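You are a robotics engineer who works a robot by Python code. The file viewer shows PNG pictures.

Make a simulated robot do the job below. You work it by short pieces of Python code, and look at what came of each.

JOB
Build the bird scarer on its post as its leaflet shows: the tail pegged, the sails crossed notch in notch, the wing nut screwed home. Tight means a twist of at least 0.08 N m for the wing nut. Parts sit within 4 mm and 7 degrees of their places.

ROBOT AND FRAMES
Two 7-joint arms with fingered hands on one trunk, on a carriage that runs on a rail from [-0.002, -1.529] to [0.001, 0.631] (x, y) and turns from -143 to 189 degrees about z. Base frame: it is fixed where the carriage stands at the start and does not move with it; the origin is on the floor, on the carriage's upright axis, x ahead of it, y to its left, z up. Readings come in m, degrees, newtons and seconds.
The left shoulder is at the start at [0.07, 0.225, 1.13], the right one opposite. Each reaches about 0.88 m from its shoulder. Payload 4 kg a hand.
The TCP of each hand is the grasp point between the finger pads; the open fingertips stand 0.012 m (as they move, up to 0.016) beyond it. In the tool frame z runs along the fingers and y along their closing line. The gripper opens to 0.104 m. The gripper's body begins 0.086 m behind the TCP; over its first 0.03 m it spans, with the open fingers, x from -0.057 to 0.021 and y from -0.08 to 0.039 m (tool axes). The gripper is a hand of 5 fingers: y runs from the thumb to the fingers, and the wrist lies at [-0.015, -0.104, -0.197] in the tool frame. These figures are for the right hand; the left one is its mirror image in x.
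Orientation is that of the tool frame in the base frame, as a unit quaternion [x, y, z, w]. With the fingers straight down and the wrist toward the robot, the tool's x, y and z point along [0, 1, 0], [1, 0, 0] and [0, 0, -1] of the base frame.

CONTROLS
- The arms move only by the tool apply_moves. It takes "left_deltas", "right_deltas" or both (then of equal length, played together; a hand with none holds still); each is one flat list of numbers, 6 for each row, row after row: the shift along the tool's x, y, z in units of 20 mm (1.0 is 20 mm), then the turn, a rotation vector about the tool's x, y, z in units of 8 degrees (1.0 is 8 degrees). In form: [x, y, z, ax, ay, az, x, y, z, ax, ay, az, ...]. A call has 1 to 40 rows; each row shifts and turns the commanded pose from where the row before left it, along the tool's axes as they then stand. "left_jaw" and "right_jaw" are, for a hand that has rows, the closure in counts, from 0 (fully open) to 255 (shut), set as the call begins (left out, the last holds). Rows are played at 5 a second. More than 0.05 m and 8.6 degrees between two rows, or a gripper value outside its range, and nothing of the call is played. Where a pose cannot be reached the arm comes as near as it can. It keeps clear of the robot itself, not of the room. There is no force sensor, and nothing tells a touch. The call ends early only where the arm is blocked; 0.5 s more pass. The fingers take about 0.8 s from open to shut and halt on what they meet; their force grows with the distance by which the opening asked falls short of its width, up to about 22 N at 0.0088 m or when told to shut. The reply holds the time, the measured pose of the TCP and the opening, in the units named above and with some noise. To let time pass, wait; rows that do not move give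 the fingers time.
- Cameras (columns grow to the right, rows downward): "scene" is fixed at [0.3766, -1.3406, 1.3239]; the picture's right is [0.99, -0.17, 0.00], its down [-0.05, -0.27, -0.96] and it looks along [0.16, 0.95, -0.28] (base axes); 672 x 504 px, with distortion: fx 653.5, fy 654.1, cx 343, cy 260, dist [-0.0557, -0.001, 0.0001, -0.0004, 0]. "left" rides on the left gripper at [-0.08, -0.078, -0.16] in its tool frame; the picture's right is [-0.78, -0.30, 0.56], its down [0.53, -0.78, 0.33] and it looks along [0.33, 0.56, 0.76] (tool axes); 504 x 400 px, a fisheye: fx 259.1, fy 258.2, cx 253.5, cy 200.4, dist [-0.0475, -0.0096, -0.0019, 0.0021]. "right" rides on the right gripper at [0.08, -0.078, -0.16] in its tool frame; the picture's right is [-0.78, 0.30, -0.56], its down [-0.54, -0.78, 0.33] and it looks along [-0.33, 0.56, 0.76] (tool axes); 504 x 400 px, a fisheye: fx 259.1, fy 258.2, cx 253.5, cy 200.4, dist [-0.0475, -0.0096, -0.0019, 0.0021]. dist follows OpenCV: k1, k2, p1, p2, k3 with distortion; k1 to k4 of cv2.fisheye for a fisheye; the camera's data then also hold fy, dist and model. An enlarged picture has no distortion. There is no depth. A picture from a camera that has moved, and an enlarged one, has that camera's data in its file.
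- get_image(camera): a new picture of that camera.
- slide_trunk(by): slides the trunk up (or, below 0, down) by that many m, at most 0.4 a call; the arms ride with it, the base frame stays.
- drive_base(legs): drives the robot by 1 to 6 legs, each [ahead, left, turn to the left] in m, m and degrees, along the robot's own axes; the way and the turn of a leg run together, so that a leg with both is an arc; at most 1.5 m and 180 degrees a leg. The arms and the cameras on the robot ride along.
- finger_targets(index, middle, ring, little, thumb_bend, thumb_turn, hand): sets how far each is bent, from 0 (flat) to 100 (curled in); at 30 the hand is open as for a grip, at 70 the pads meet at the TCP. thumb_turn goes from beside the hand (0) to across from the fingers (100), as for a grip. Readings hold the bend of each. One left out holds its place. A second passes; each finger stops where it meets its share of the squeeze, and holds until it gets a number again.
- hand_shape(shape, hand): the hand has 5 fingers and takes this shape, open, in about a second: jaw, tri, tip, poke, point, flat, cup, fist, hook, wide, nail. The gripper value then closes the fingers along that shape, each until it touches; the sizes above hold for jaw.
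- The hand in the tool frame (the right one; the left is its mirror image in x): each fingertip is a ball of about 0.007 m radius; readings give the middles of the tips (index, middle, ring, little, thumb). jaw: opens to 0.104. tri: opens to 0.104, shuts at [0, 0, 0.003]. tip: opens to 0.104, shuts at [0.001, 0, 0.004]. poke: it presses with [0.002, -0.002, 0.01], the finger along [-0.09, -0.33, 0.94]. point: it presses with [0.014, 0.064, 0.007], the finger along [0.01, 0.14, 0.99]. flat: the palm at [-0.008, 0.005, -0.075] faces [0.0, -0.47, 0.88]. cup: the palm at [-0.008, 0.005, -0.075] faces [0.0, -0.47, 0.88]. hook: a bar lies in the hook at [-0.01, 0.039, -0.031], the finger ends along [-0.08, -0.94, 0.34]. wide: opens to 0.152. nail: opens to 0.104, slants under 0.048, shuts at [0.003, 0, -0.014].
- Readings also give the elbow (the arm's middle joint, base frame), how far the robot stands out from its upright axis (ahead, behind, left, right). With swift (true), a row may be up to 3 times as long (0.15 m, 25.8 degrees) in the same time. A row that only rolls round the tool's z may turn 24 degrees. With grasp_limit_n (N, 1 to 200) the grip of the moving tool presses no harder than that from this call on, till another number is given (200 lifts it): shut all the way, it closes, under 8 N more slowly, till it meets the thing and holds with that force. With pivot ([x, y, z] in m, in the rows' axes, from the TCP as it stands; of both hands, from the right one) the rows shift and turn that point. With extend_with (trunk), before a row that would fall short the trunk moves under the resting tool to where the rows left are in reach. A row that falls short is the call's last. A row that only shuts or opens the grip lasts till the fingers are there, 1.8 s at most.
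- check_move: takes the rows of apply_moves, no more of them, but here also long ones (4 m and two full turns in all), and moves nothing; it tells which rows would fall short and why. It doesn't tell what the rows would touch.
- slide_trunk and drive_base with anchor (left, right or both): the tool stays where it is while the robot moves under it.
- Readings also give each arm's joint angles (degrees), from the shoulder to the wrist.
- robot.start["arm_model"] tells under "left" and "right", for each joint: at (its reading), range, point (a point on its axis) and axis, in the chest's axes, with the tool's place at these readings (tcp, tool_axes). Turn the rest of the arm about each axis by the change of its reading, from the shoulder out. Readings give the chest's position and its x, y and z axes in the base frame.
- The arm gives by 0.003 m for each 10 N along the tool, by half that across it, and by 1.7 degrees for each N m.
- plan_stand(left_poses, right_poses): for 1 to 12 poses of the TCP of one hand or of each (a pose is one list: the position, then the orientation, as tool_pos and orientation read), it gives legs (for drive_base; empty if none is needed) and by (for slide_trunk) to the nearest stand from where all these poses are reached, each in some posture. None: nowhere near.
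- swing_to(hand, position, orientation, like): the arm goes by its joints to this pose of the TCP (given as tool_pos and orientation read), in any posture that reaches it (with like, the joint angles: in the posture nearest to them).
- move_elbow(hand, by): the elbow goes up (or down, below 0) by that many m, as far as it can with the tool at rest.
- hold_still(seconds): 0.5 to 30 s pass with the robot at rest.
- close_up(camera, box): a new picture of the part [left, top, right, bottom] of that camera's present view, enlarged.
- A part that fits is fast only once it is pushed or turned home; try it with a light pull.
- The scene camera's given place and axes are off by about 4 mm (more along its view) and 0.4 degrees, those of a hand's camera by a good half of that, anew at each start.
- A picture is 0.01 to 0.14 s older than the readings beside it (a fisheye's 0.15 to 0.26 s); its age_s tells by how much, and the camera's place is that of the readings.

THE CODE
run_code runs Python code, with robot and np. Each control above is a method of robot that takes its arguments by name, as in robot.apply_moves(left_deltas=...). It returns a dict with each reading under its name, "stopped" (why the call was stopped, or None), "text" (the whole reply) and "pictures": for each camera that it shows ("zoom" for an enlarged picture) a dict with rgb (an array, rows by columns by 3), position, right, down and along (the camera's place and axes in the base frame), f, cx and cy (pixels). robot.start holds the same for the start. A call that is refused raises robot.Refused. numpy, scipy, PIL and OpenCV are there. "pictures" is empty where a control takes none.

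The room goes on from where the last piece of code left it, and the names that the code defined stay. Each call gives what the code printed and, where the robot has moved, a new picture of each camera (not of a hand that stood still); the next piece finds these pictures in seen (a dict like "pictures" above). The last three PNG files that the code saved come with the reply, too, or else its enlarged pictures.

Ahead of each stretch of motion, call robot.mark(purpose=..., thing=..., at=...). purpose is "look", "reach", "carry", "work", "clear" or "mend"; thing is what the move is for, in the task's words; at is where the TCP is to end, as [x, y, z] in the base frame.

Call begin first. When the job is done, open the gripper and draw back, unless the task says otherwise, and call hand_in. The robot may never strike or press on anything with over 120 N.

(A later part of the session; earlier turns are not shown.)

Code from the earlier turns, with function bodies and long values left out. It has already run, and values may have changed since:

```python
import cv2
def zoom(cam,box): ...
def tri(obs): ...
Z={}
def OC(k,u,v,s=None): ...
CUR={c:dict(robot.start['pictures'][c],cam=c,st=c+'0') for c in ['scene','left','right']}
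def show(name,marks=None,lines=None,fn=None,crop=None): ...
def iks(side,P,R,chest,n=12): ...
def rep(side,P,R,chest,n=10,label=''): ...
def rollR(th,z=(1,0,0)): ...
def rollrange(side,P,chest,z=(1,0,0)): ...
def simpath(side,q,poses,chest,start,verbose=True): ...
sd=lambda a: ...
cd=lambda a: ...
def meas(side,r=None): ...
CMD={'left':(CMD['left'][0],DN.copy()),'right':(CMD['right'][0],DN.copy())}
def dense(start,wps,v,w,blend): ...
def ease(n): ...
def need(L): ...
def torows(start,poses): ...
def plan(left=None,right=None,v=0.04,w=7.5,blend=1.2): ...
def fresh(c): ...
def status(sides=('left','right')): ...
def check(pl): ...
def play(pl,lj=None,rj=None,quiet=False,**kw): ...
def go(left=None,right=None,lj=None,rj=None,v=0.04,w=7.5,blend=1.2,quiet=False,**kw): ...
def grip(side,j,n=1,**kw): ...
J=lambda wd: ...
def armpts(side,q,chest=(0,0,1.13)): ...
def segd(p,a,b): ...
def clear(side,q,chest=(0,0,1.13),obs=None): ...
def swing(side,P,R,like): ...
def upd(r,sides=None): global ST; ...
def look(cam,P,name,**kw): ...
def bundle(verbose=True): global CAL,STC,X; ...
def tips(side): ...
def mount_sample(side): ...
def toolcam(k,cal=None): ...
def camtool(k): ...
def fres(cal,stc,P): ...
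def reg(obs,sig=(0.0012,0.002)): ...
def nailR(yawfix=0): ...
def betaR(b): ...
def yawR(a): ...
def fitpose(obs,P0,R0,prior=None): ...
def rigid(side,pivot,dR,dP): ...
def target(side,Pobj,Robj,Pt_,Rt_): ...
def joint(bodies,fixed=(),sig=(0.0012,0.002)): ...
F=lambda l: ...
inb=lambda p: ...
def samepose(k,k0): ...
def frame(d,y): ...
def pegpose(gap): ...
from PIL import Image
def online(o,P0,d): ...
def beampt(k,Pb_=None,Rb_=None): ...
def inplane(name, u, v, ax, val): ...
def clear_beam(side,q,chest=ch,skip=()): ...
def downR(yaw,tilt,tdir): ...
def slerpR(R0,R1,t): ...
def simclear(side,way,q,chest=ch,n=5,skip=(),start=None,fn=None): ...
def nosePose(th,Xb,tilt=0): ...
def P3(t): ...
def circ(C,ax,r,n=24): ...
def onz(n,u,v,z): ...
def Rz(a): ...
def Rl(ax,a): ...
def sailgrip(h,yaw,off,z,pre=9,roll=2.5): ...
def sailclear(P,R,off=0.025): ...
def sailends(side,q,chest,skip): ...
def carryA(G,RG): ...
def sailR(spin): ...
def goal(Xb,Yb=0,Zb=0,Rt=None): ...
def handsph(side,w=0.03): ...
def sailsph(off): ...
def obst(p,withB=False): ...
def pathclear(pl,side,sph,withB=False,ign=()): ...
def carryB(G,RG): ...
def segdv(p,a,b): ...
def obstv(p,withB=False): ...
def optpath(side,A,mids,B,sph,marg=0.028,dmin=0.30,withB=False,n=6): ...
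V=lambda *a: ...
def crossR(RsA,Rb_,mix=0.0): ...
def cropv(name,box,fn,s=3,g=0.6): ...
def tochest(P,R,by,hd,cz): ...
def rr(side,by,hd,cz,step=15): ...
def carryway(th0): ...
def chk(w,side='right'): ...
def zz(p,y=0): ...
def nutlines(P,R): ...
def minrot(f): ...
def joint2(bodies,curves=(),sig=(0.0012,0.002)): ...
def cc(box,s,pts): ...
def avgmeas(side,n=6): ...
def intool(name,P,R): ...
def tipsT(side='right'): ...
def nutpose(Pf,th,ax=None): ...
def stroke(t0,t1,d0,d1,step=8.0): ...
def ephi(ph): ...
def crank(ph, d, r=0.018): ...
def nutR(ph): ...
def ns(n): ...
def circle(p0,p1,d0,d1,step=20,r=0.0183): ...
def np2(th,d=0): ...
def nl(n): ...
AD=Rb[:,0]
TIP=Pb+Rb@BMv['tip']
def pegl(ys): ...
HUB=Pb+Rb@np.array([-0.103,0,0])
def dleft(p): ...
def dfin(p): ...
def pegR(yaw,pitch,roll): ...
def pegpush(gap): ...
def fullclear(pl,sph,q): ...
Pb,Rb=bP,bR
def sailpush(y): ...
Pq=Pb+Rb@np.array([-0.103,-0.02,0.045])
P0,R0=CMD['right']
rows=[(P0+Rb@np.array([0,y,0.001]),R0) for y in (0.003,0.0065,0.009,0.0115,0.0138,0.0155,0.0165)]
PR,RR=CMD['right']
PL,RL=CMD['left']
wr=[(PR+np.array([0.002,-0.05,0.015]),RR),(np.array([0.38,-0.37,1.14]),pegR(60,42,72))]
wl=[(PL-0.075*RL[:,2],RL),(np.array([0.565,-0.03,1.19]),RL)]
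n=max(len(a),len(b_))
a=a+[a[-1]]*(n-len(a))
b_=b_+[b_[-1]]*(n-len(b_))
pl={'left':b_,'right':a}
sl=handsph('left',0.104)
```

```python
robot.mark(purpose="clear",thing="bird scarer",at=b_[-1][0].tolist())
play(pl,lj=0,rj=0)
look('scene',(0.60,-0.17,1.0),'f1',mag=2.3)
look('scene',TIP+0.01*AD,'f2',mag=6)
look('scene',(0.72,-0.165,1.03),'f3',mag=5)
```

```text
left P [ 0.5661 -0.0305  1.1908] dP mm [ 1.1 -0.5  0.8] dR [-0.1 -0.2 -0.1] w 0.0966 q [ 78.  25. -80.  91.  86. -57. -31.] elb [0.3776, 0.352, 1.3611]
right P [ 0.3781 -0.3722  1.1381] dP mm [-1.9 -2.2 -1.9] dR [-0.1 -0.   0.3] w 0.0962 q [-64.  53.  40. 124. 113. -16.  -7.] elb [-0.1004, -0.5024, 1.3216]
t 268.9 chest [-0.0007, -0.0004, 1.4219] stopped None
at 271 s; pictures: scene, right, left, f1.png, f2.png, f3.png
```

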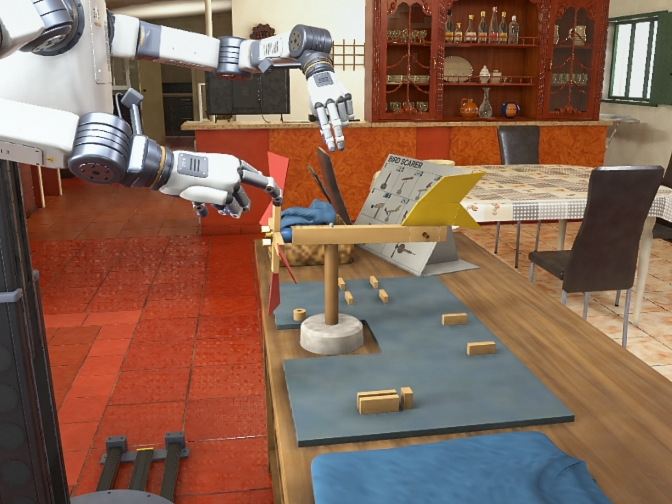

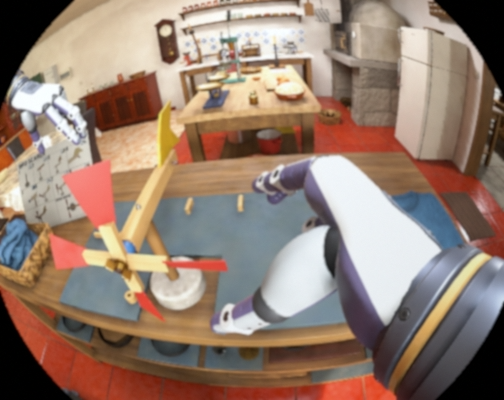

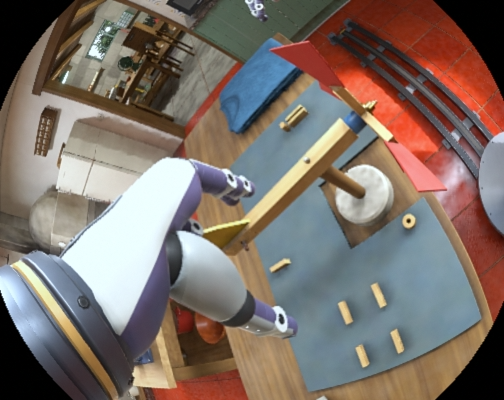

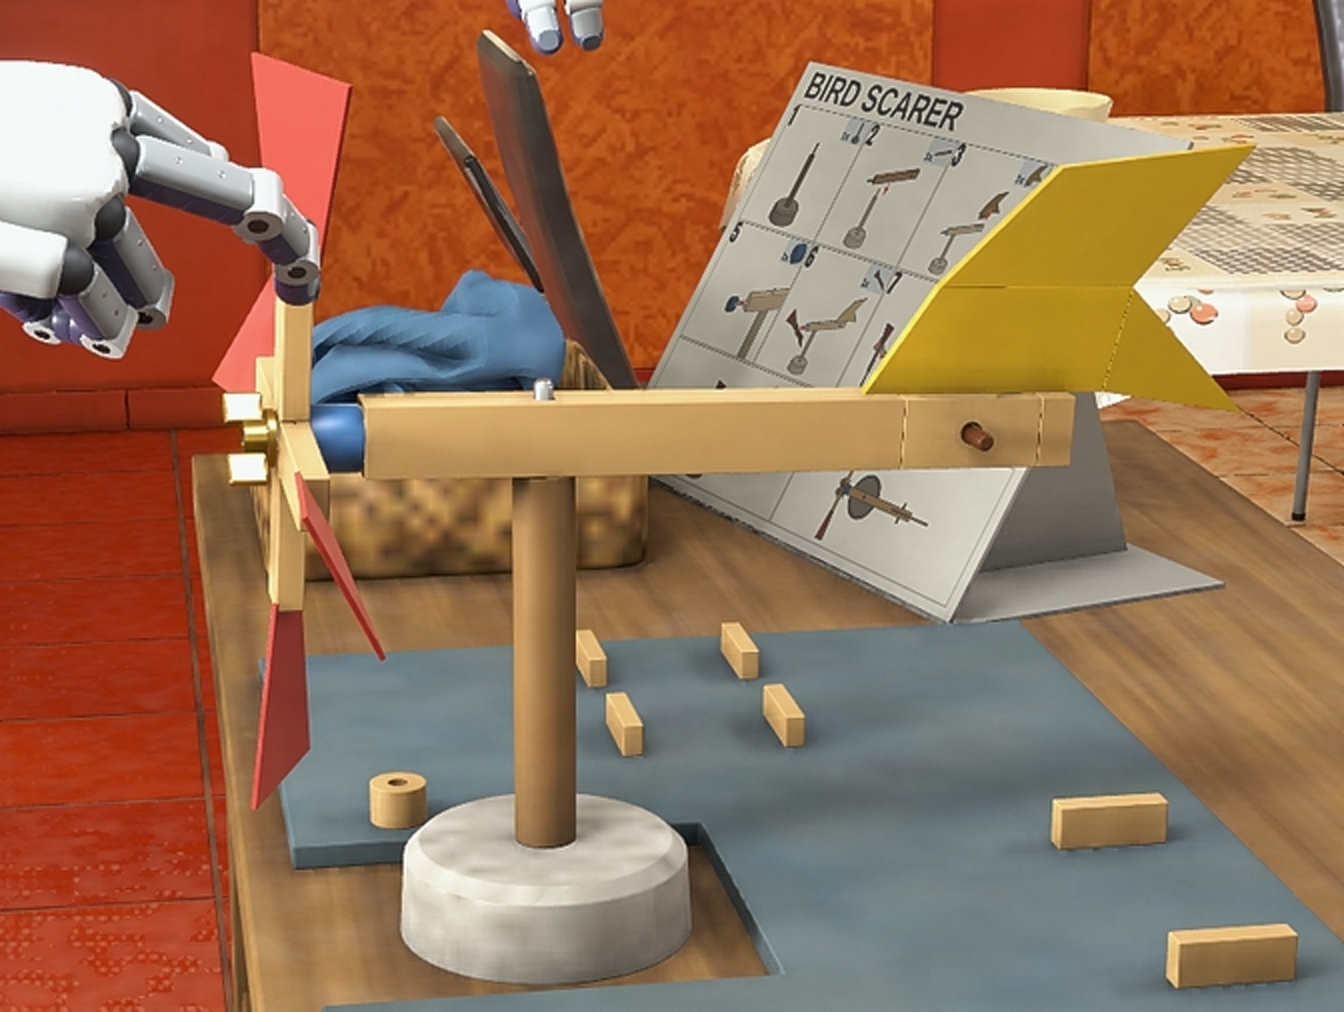

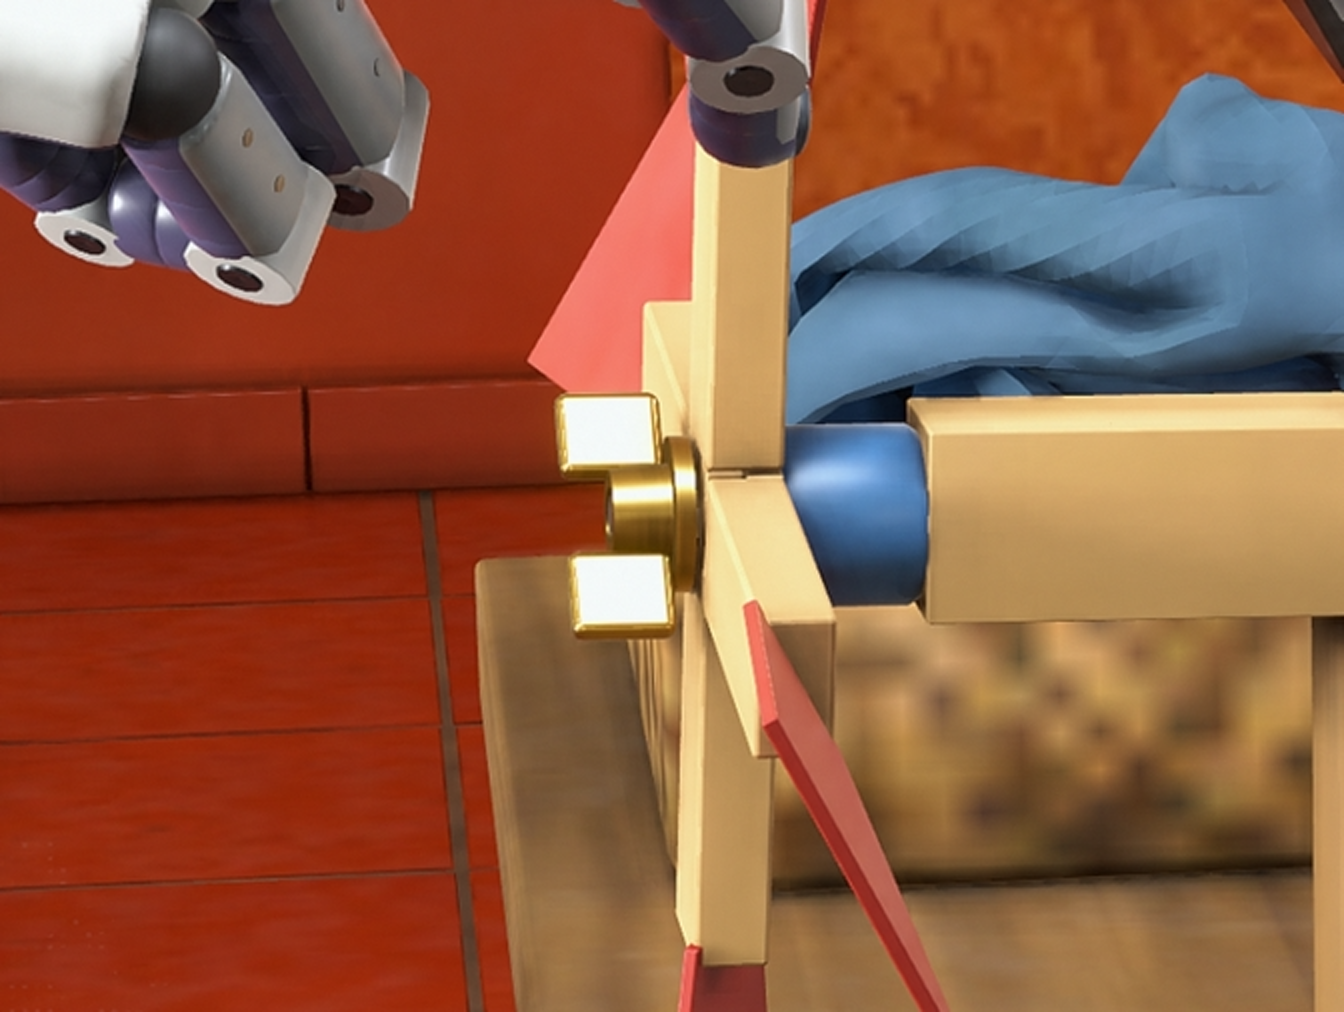

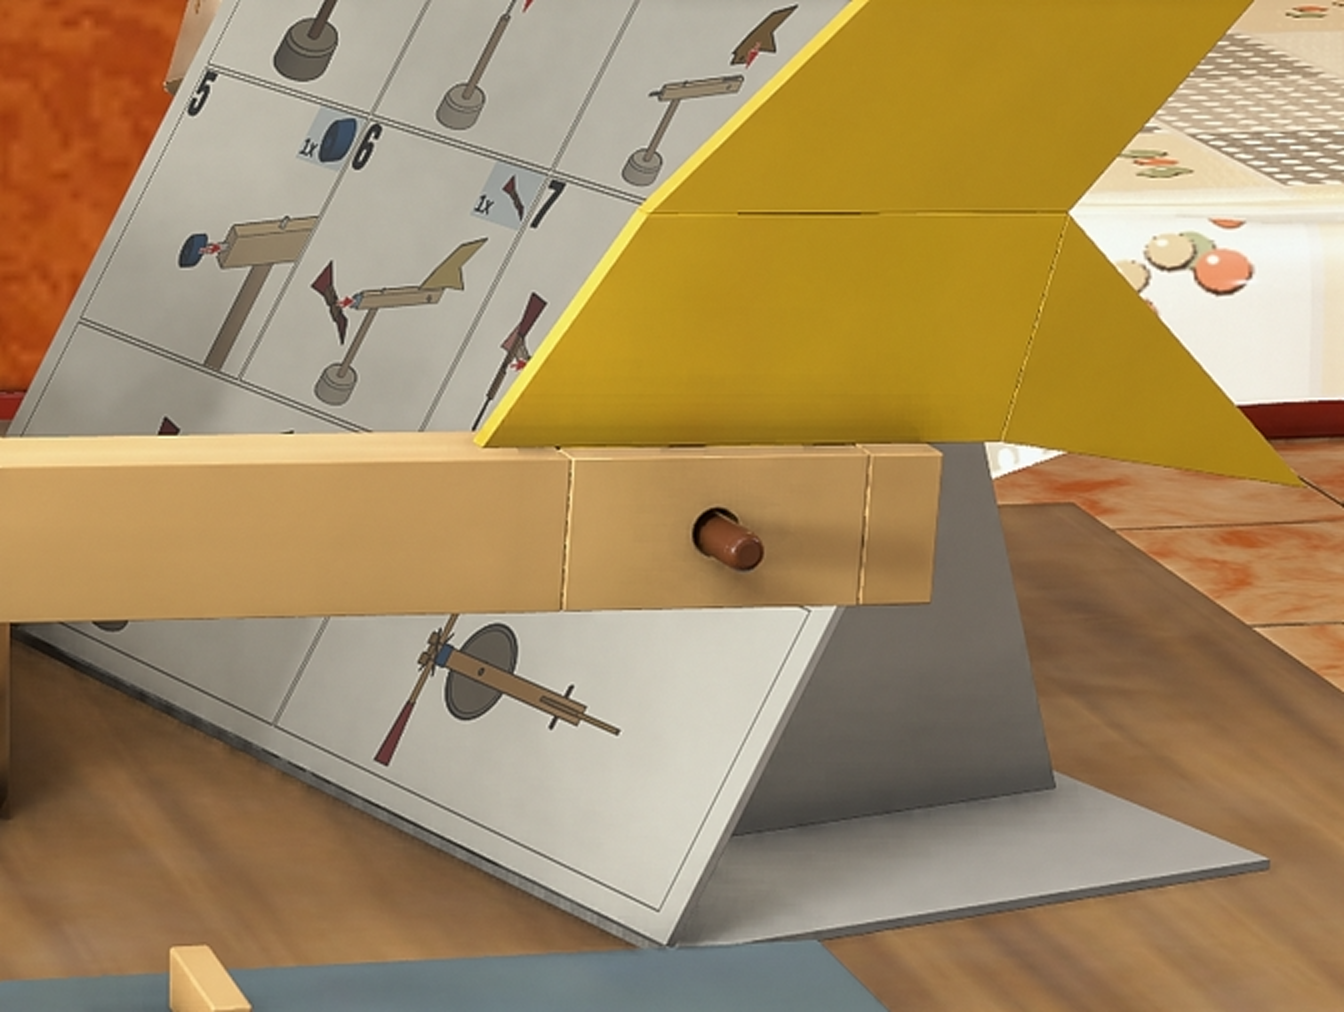

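```python
a1=inplane('f2',833,624,1,-0.070); a2=inplane('f2',645,304,1,0.070)
print(a1,a2,'sail A spin deg',np.degrees(np.arctan2(a2[2]-a1[2],0.14)))
import time; time.sleep(1)
look('scene',TIP+0.01*AD,'f4',mag=6)
look('left',Pb+Rb@np.array([0.18,0,0]),'f5',mag=6)
look('right',Pb+Rb@np.array([-0.05,0,0.0]),'f6',mag=2.2)
```

```text
[-0.0981 -0.07    0.0012] [-0.1094  0.07    0.0175] sail A spin deg 6.638057256743279
at 275 s; pictures: f4.png, f5.png, f6.png
```

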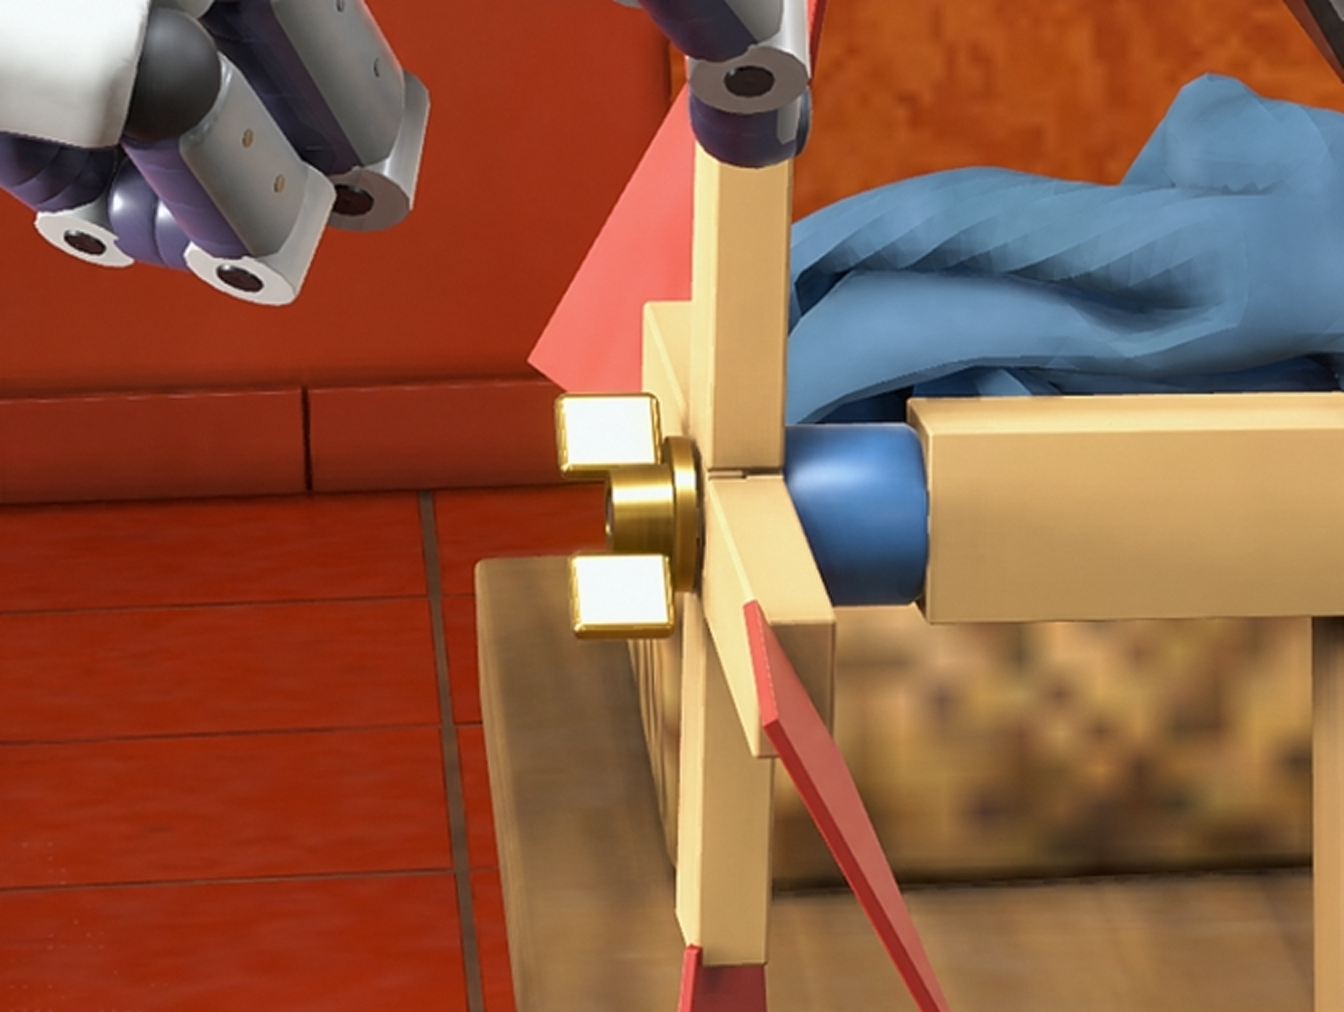

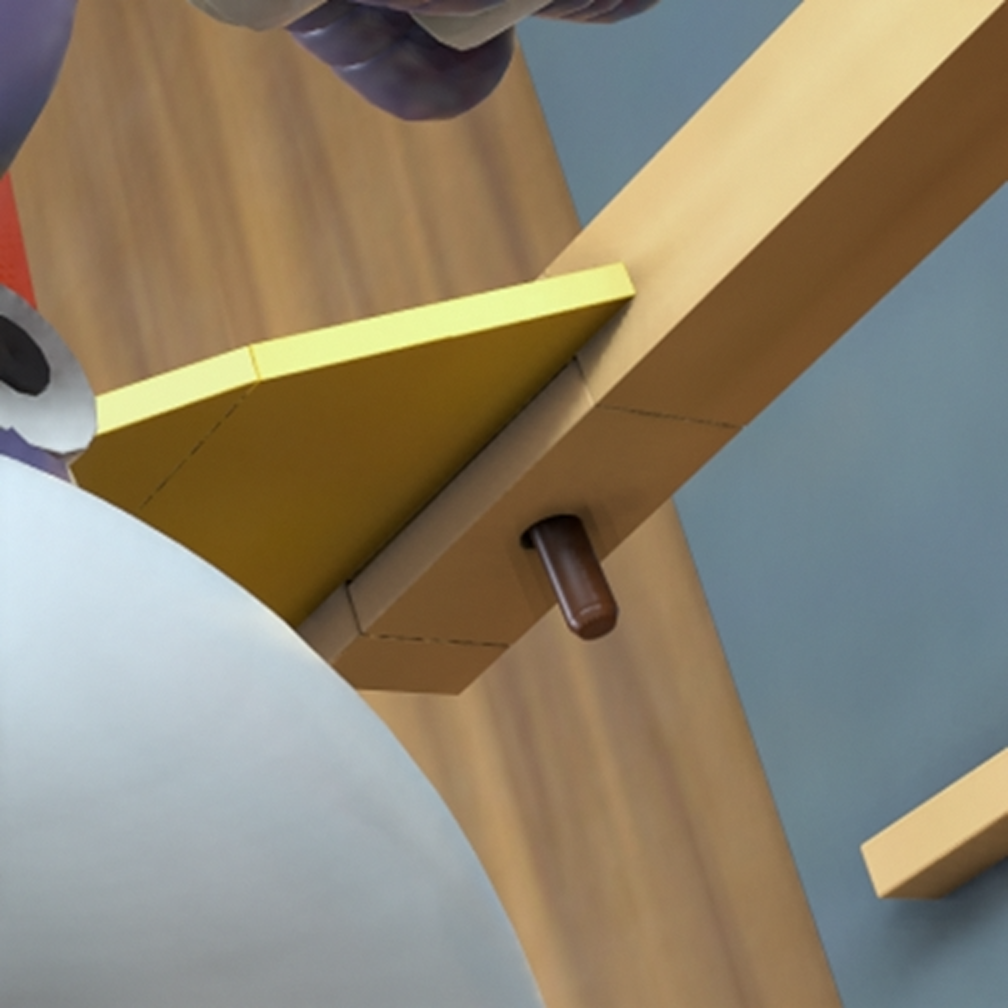

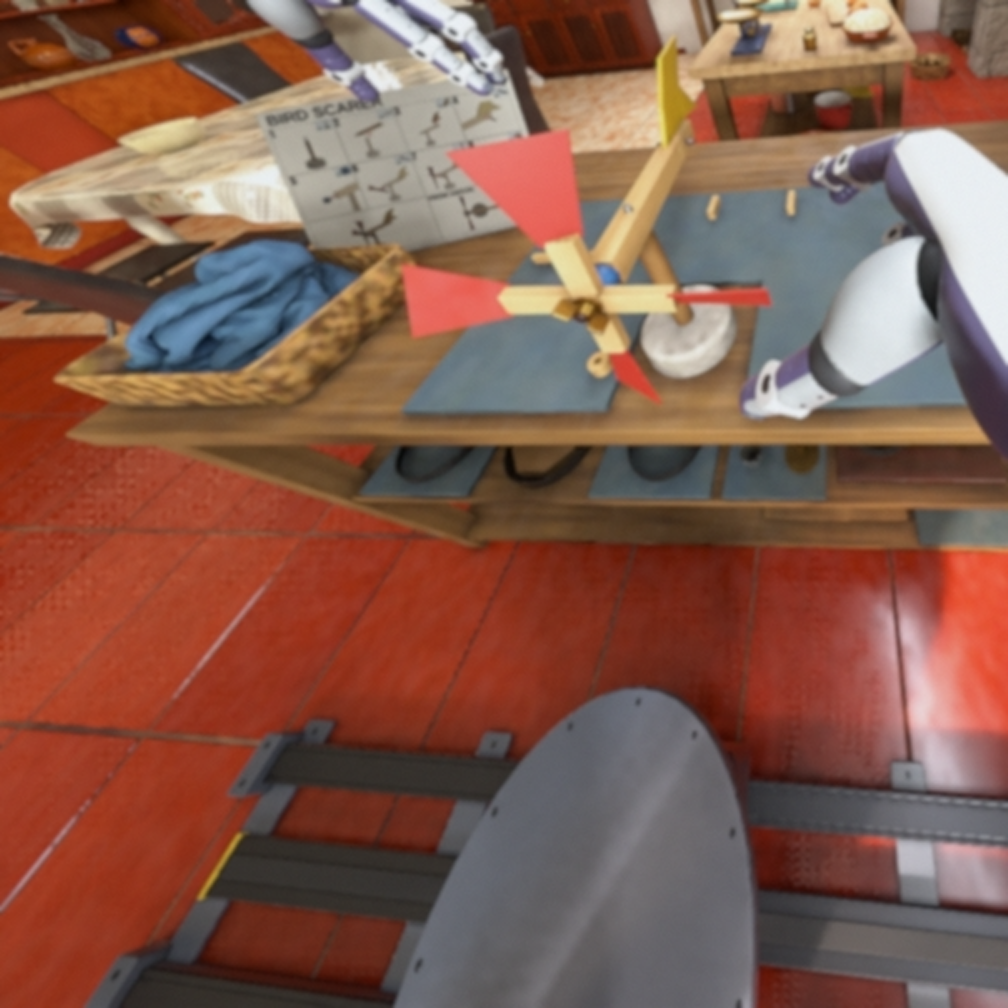

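```python
look('right',HUB,'f7',mag=2.2,sv=False)
def lookat(cam,box,name):
    z=zoom(cam,box); z['cam']=cam; z['st']=CUR[cam].get('st'); z['s']=2; Z[name]=z
    z['im']=cv2.resize(z['rgb'],None,fx=2,fy=2,interpolation=cv2.INTER_CUBIC); show(name)
lookat('right',[45,150,235,325],'f7')
lookat('left',[260,30,455,205],'f8')
look('scene',HUB,'f9',mag=2.7)
```

```text
at 278 s; pictures: f7.png, f8.png, f9.png
```

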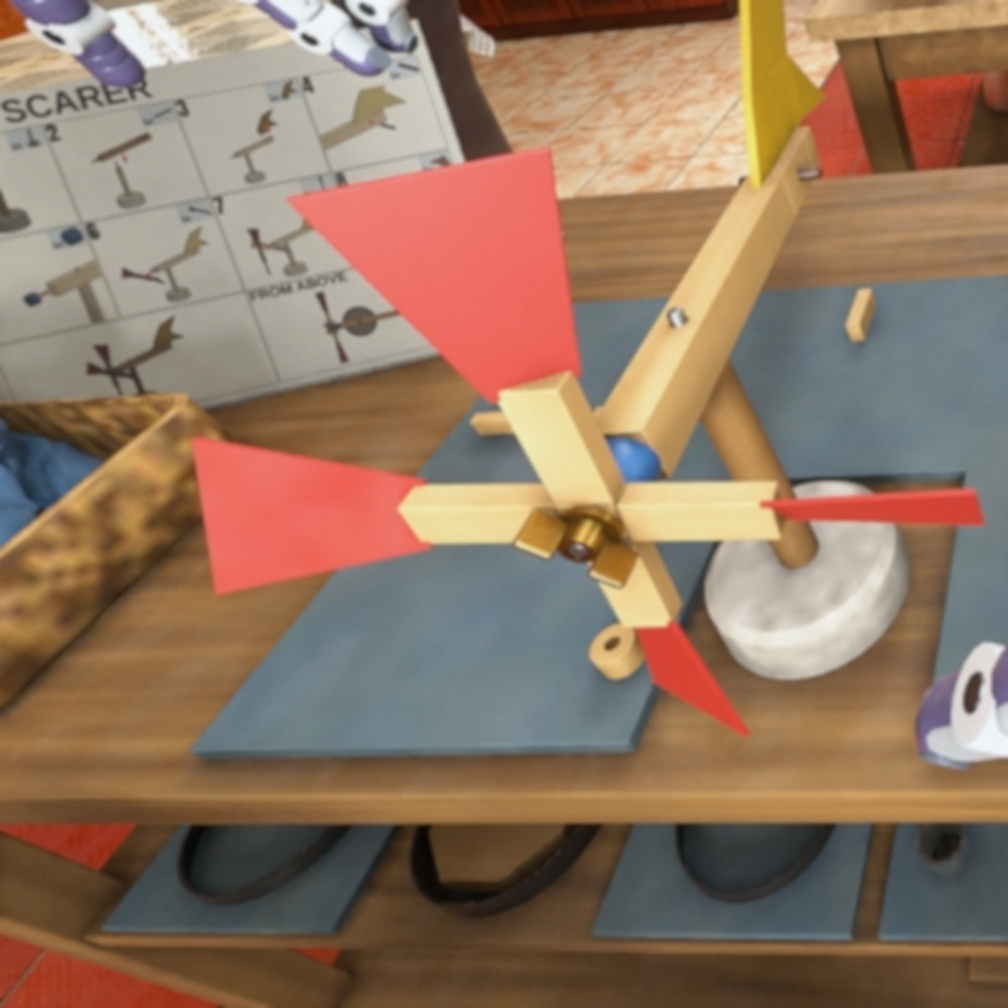

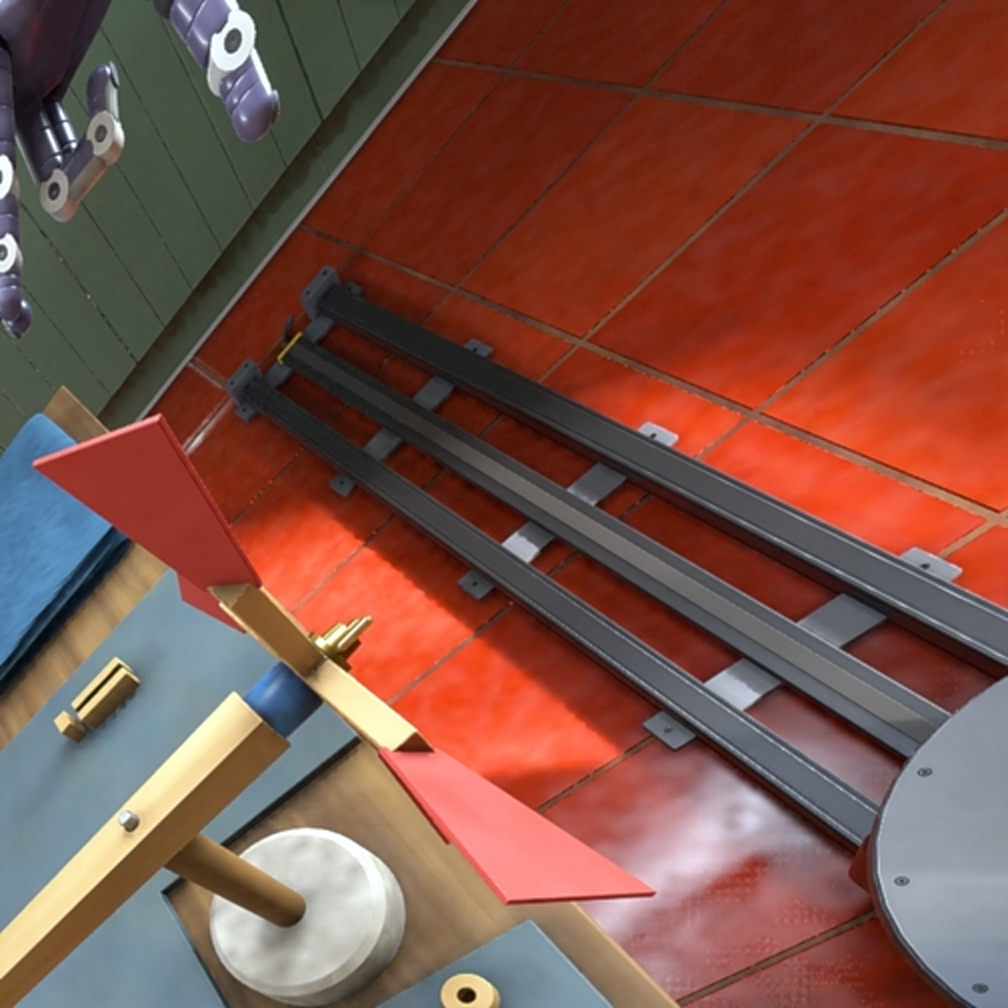

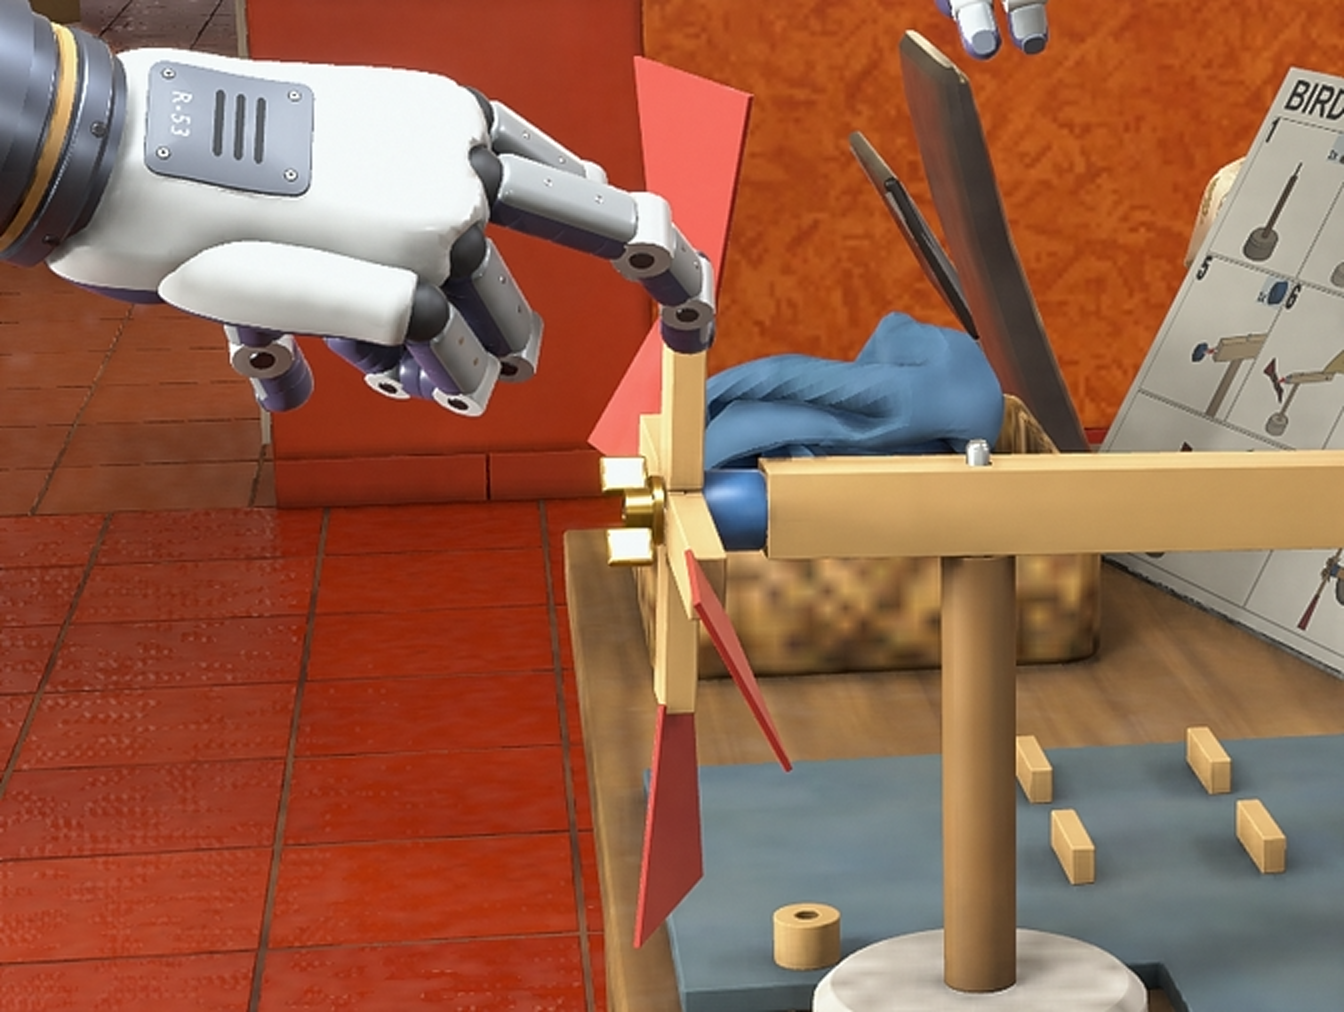

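```python
Bt1=tri([OC('f7',289,200),OC('f9',637,57),OC('f8',160,414)]); Bt2=tri([OC('f7',549,149),OC('f9',751,96),OC('f8',35,464)])
Bb1=tri([OC('f7',747,737),OC('f9',637,947)]); Bb2=tri([OC('f7',655,682),OC('f9',702,875)])
Ar1=tri([OC('f7',983,522),OC('f9',697,603)]); Ar2=tri([OC('f7',975,490),OC('f9',789,770)])
Al1=tri([OC('f7',216,593),OC('f9',589,442)]); Al2=tri([OC('f7',193,438),OC('f8',507,902)])
for n in ('Bt1','Bt2','Bb1','Bb2','Ar1','Ar2','Al1','Al2'): print(n,globals()[n])
dB=(Bt1[0]+Bt2[0]-Bb1[0]-Bb2[0])/2; dA=(Al1[0]+Al2[0]-Ar1[0]-Ar2[0])/2
Yw=np.array([-AD[1],AD[0],0]); Yw/=np.linalg.norm(Yw); Zw=np.cross(AD,Yw)
print('B from upright',np.degrees(np.arctan2(-dB@Yw,dB@Zw)),'A from level',np.degrees(np.arctan2(dA@Zw,dA@Yw)),'crossing',np.degrees(np.arccos(dA@dB/np.linalg.norm(dA)/np.linalg.norm(dB))))
print('tilt to axle',np.degrees(np.arcsin(dA@AD/np.linalg.norm(dA))),np.degrees(np.arcsin(dB@AD/np.linalg.norm(dB))))
```

```text
Bt1 (array([ 0.4324, -0.1679,  1.1907]), array([0.0003, 0.0012, 0.0015]))
Bt2 (array([ 0.4659, -0.22  ,  1.1837]), array([0.0002, 0.0008, 0.001 ]))
Bb1 (array([ 0.4229, -0.1911,  0.8873]), array([0.0002, 0.0002]))
Bb2 (array([ 0.4491, -0.1337,  0.8916]), array([0.0002, 0.0002]))
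Ar1 (array([ 0.4345, -0.3326,  1.0454]), array([0.0051, 0.0051]))
Ar2 (array([ 0.4718, -0.3183,  0.9959]), array([0.0079, 0.0079]))
Al1 (array([ 0.4177, -0.0266,  1.03  ]), array([0.0004, 0.0004]))
Al2 (array([ 0.4489, -0.0317,  1.0847]), array([0.0009, 0.0009]))
B from upright 6.190931879908375 A from level 7.034377019890462 crossing 89.15781564432584
tilt to axle -0.4359855365190554 0.16201990777183425
at 278 s; pictures: none, as the robot has not moved
```

```python
look('scene',(0.72,-0.165,1.03),'z3',mag=5,sv=False); look('scene',TIP+0.01*AD,'z2',mag=6,sv=False)
A=np.hstack([Z['f3']['im'][470:620,640:820],Z['z3']['im'][470:620,640:820]]); B=np.hstack([Z['f2']['im'][380:660,540:900],Z['z2']['im'][380:660,540:900]])
Image.fromarray(np.vstack([cv2.resize(A,None,fx=2,fy=2,interpolation=cv2.INTER_CUBIC),B])).save('a.png')
```

```text
at 280 s; pictures: a.png
```

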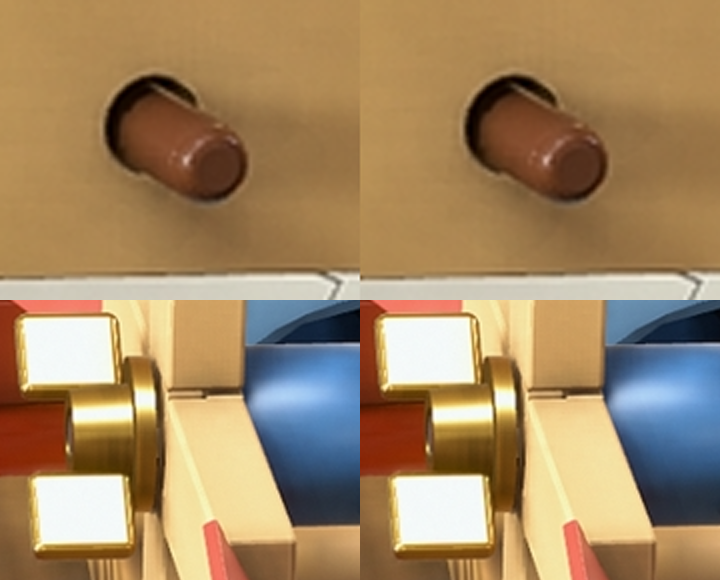

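Request:
hand_in()

```text
Handed in.
```

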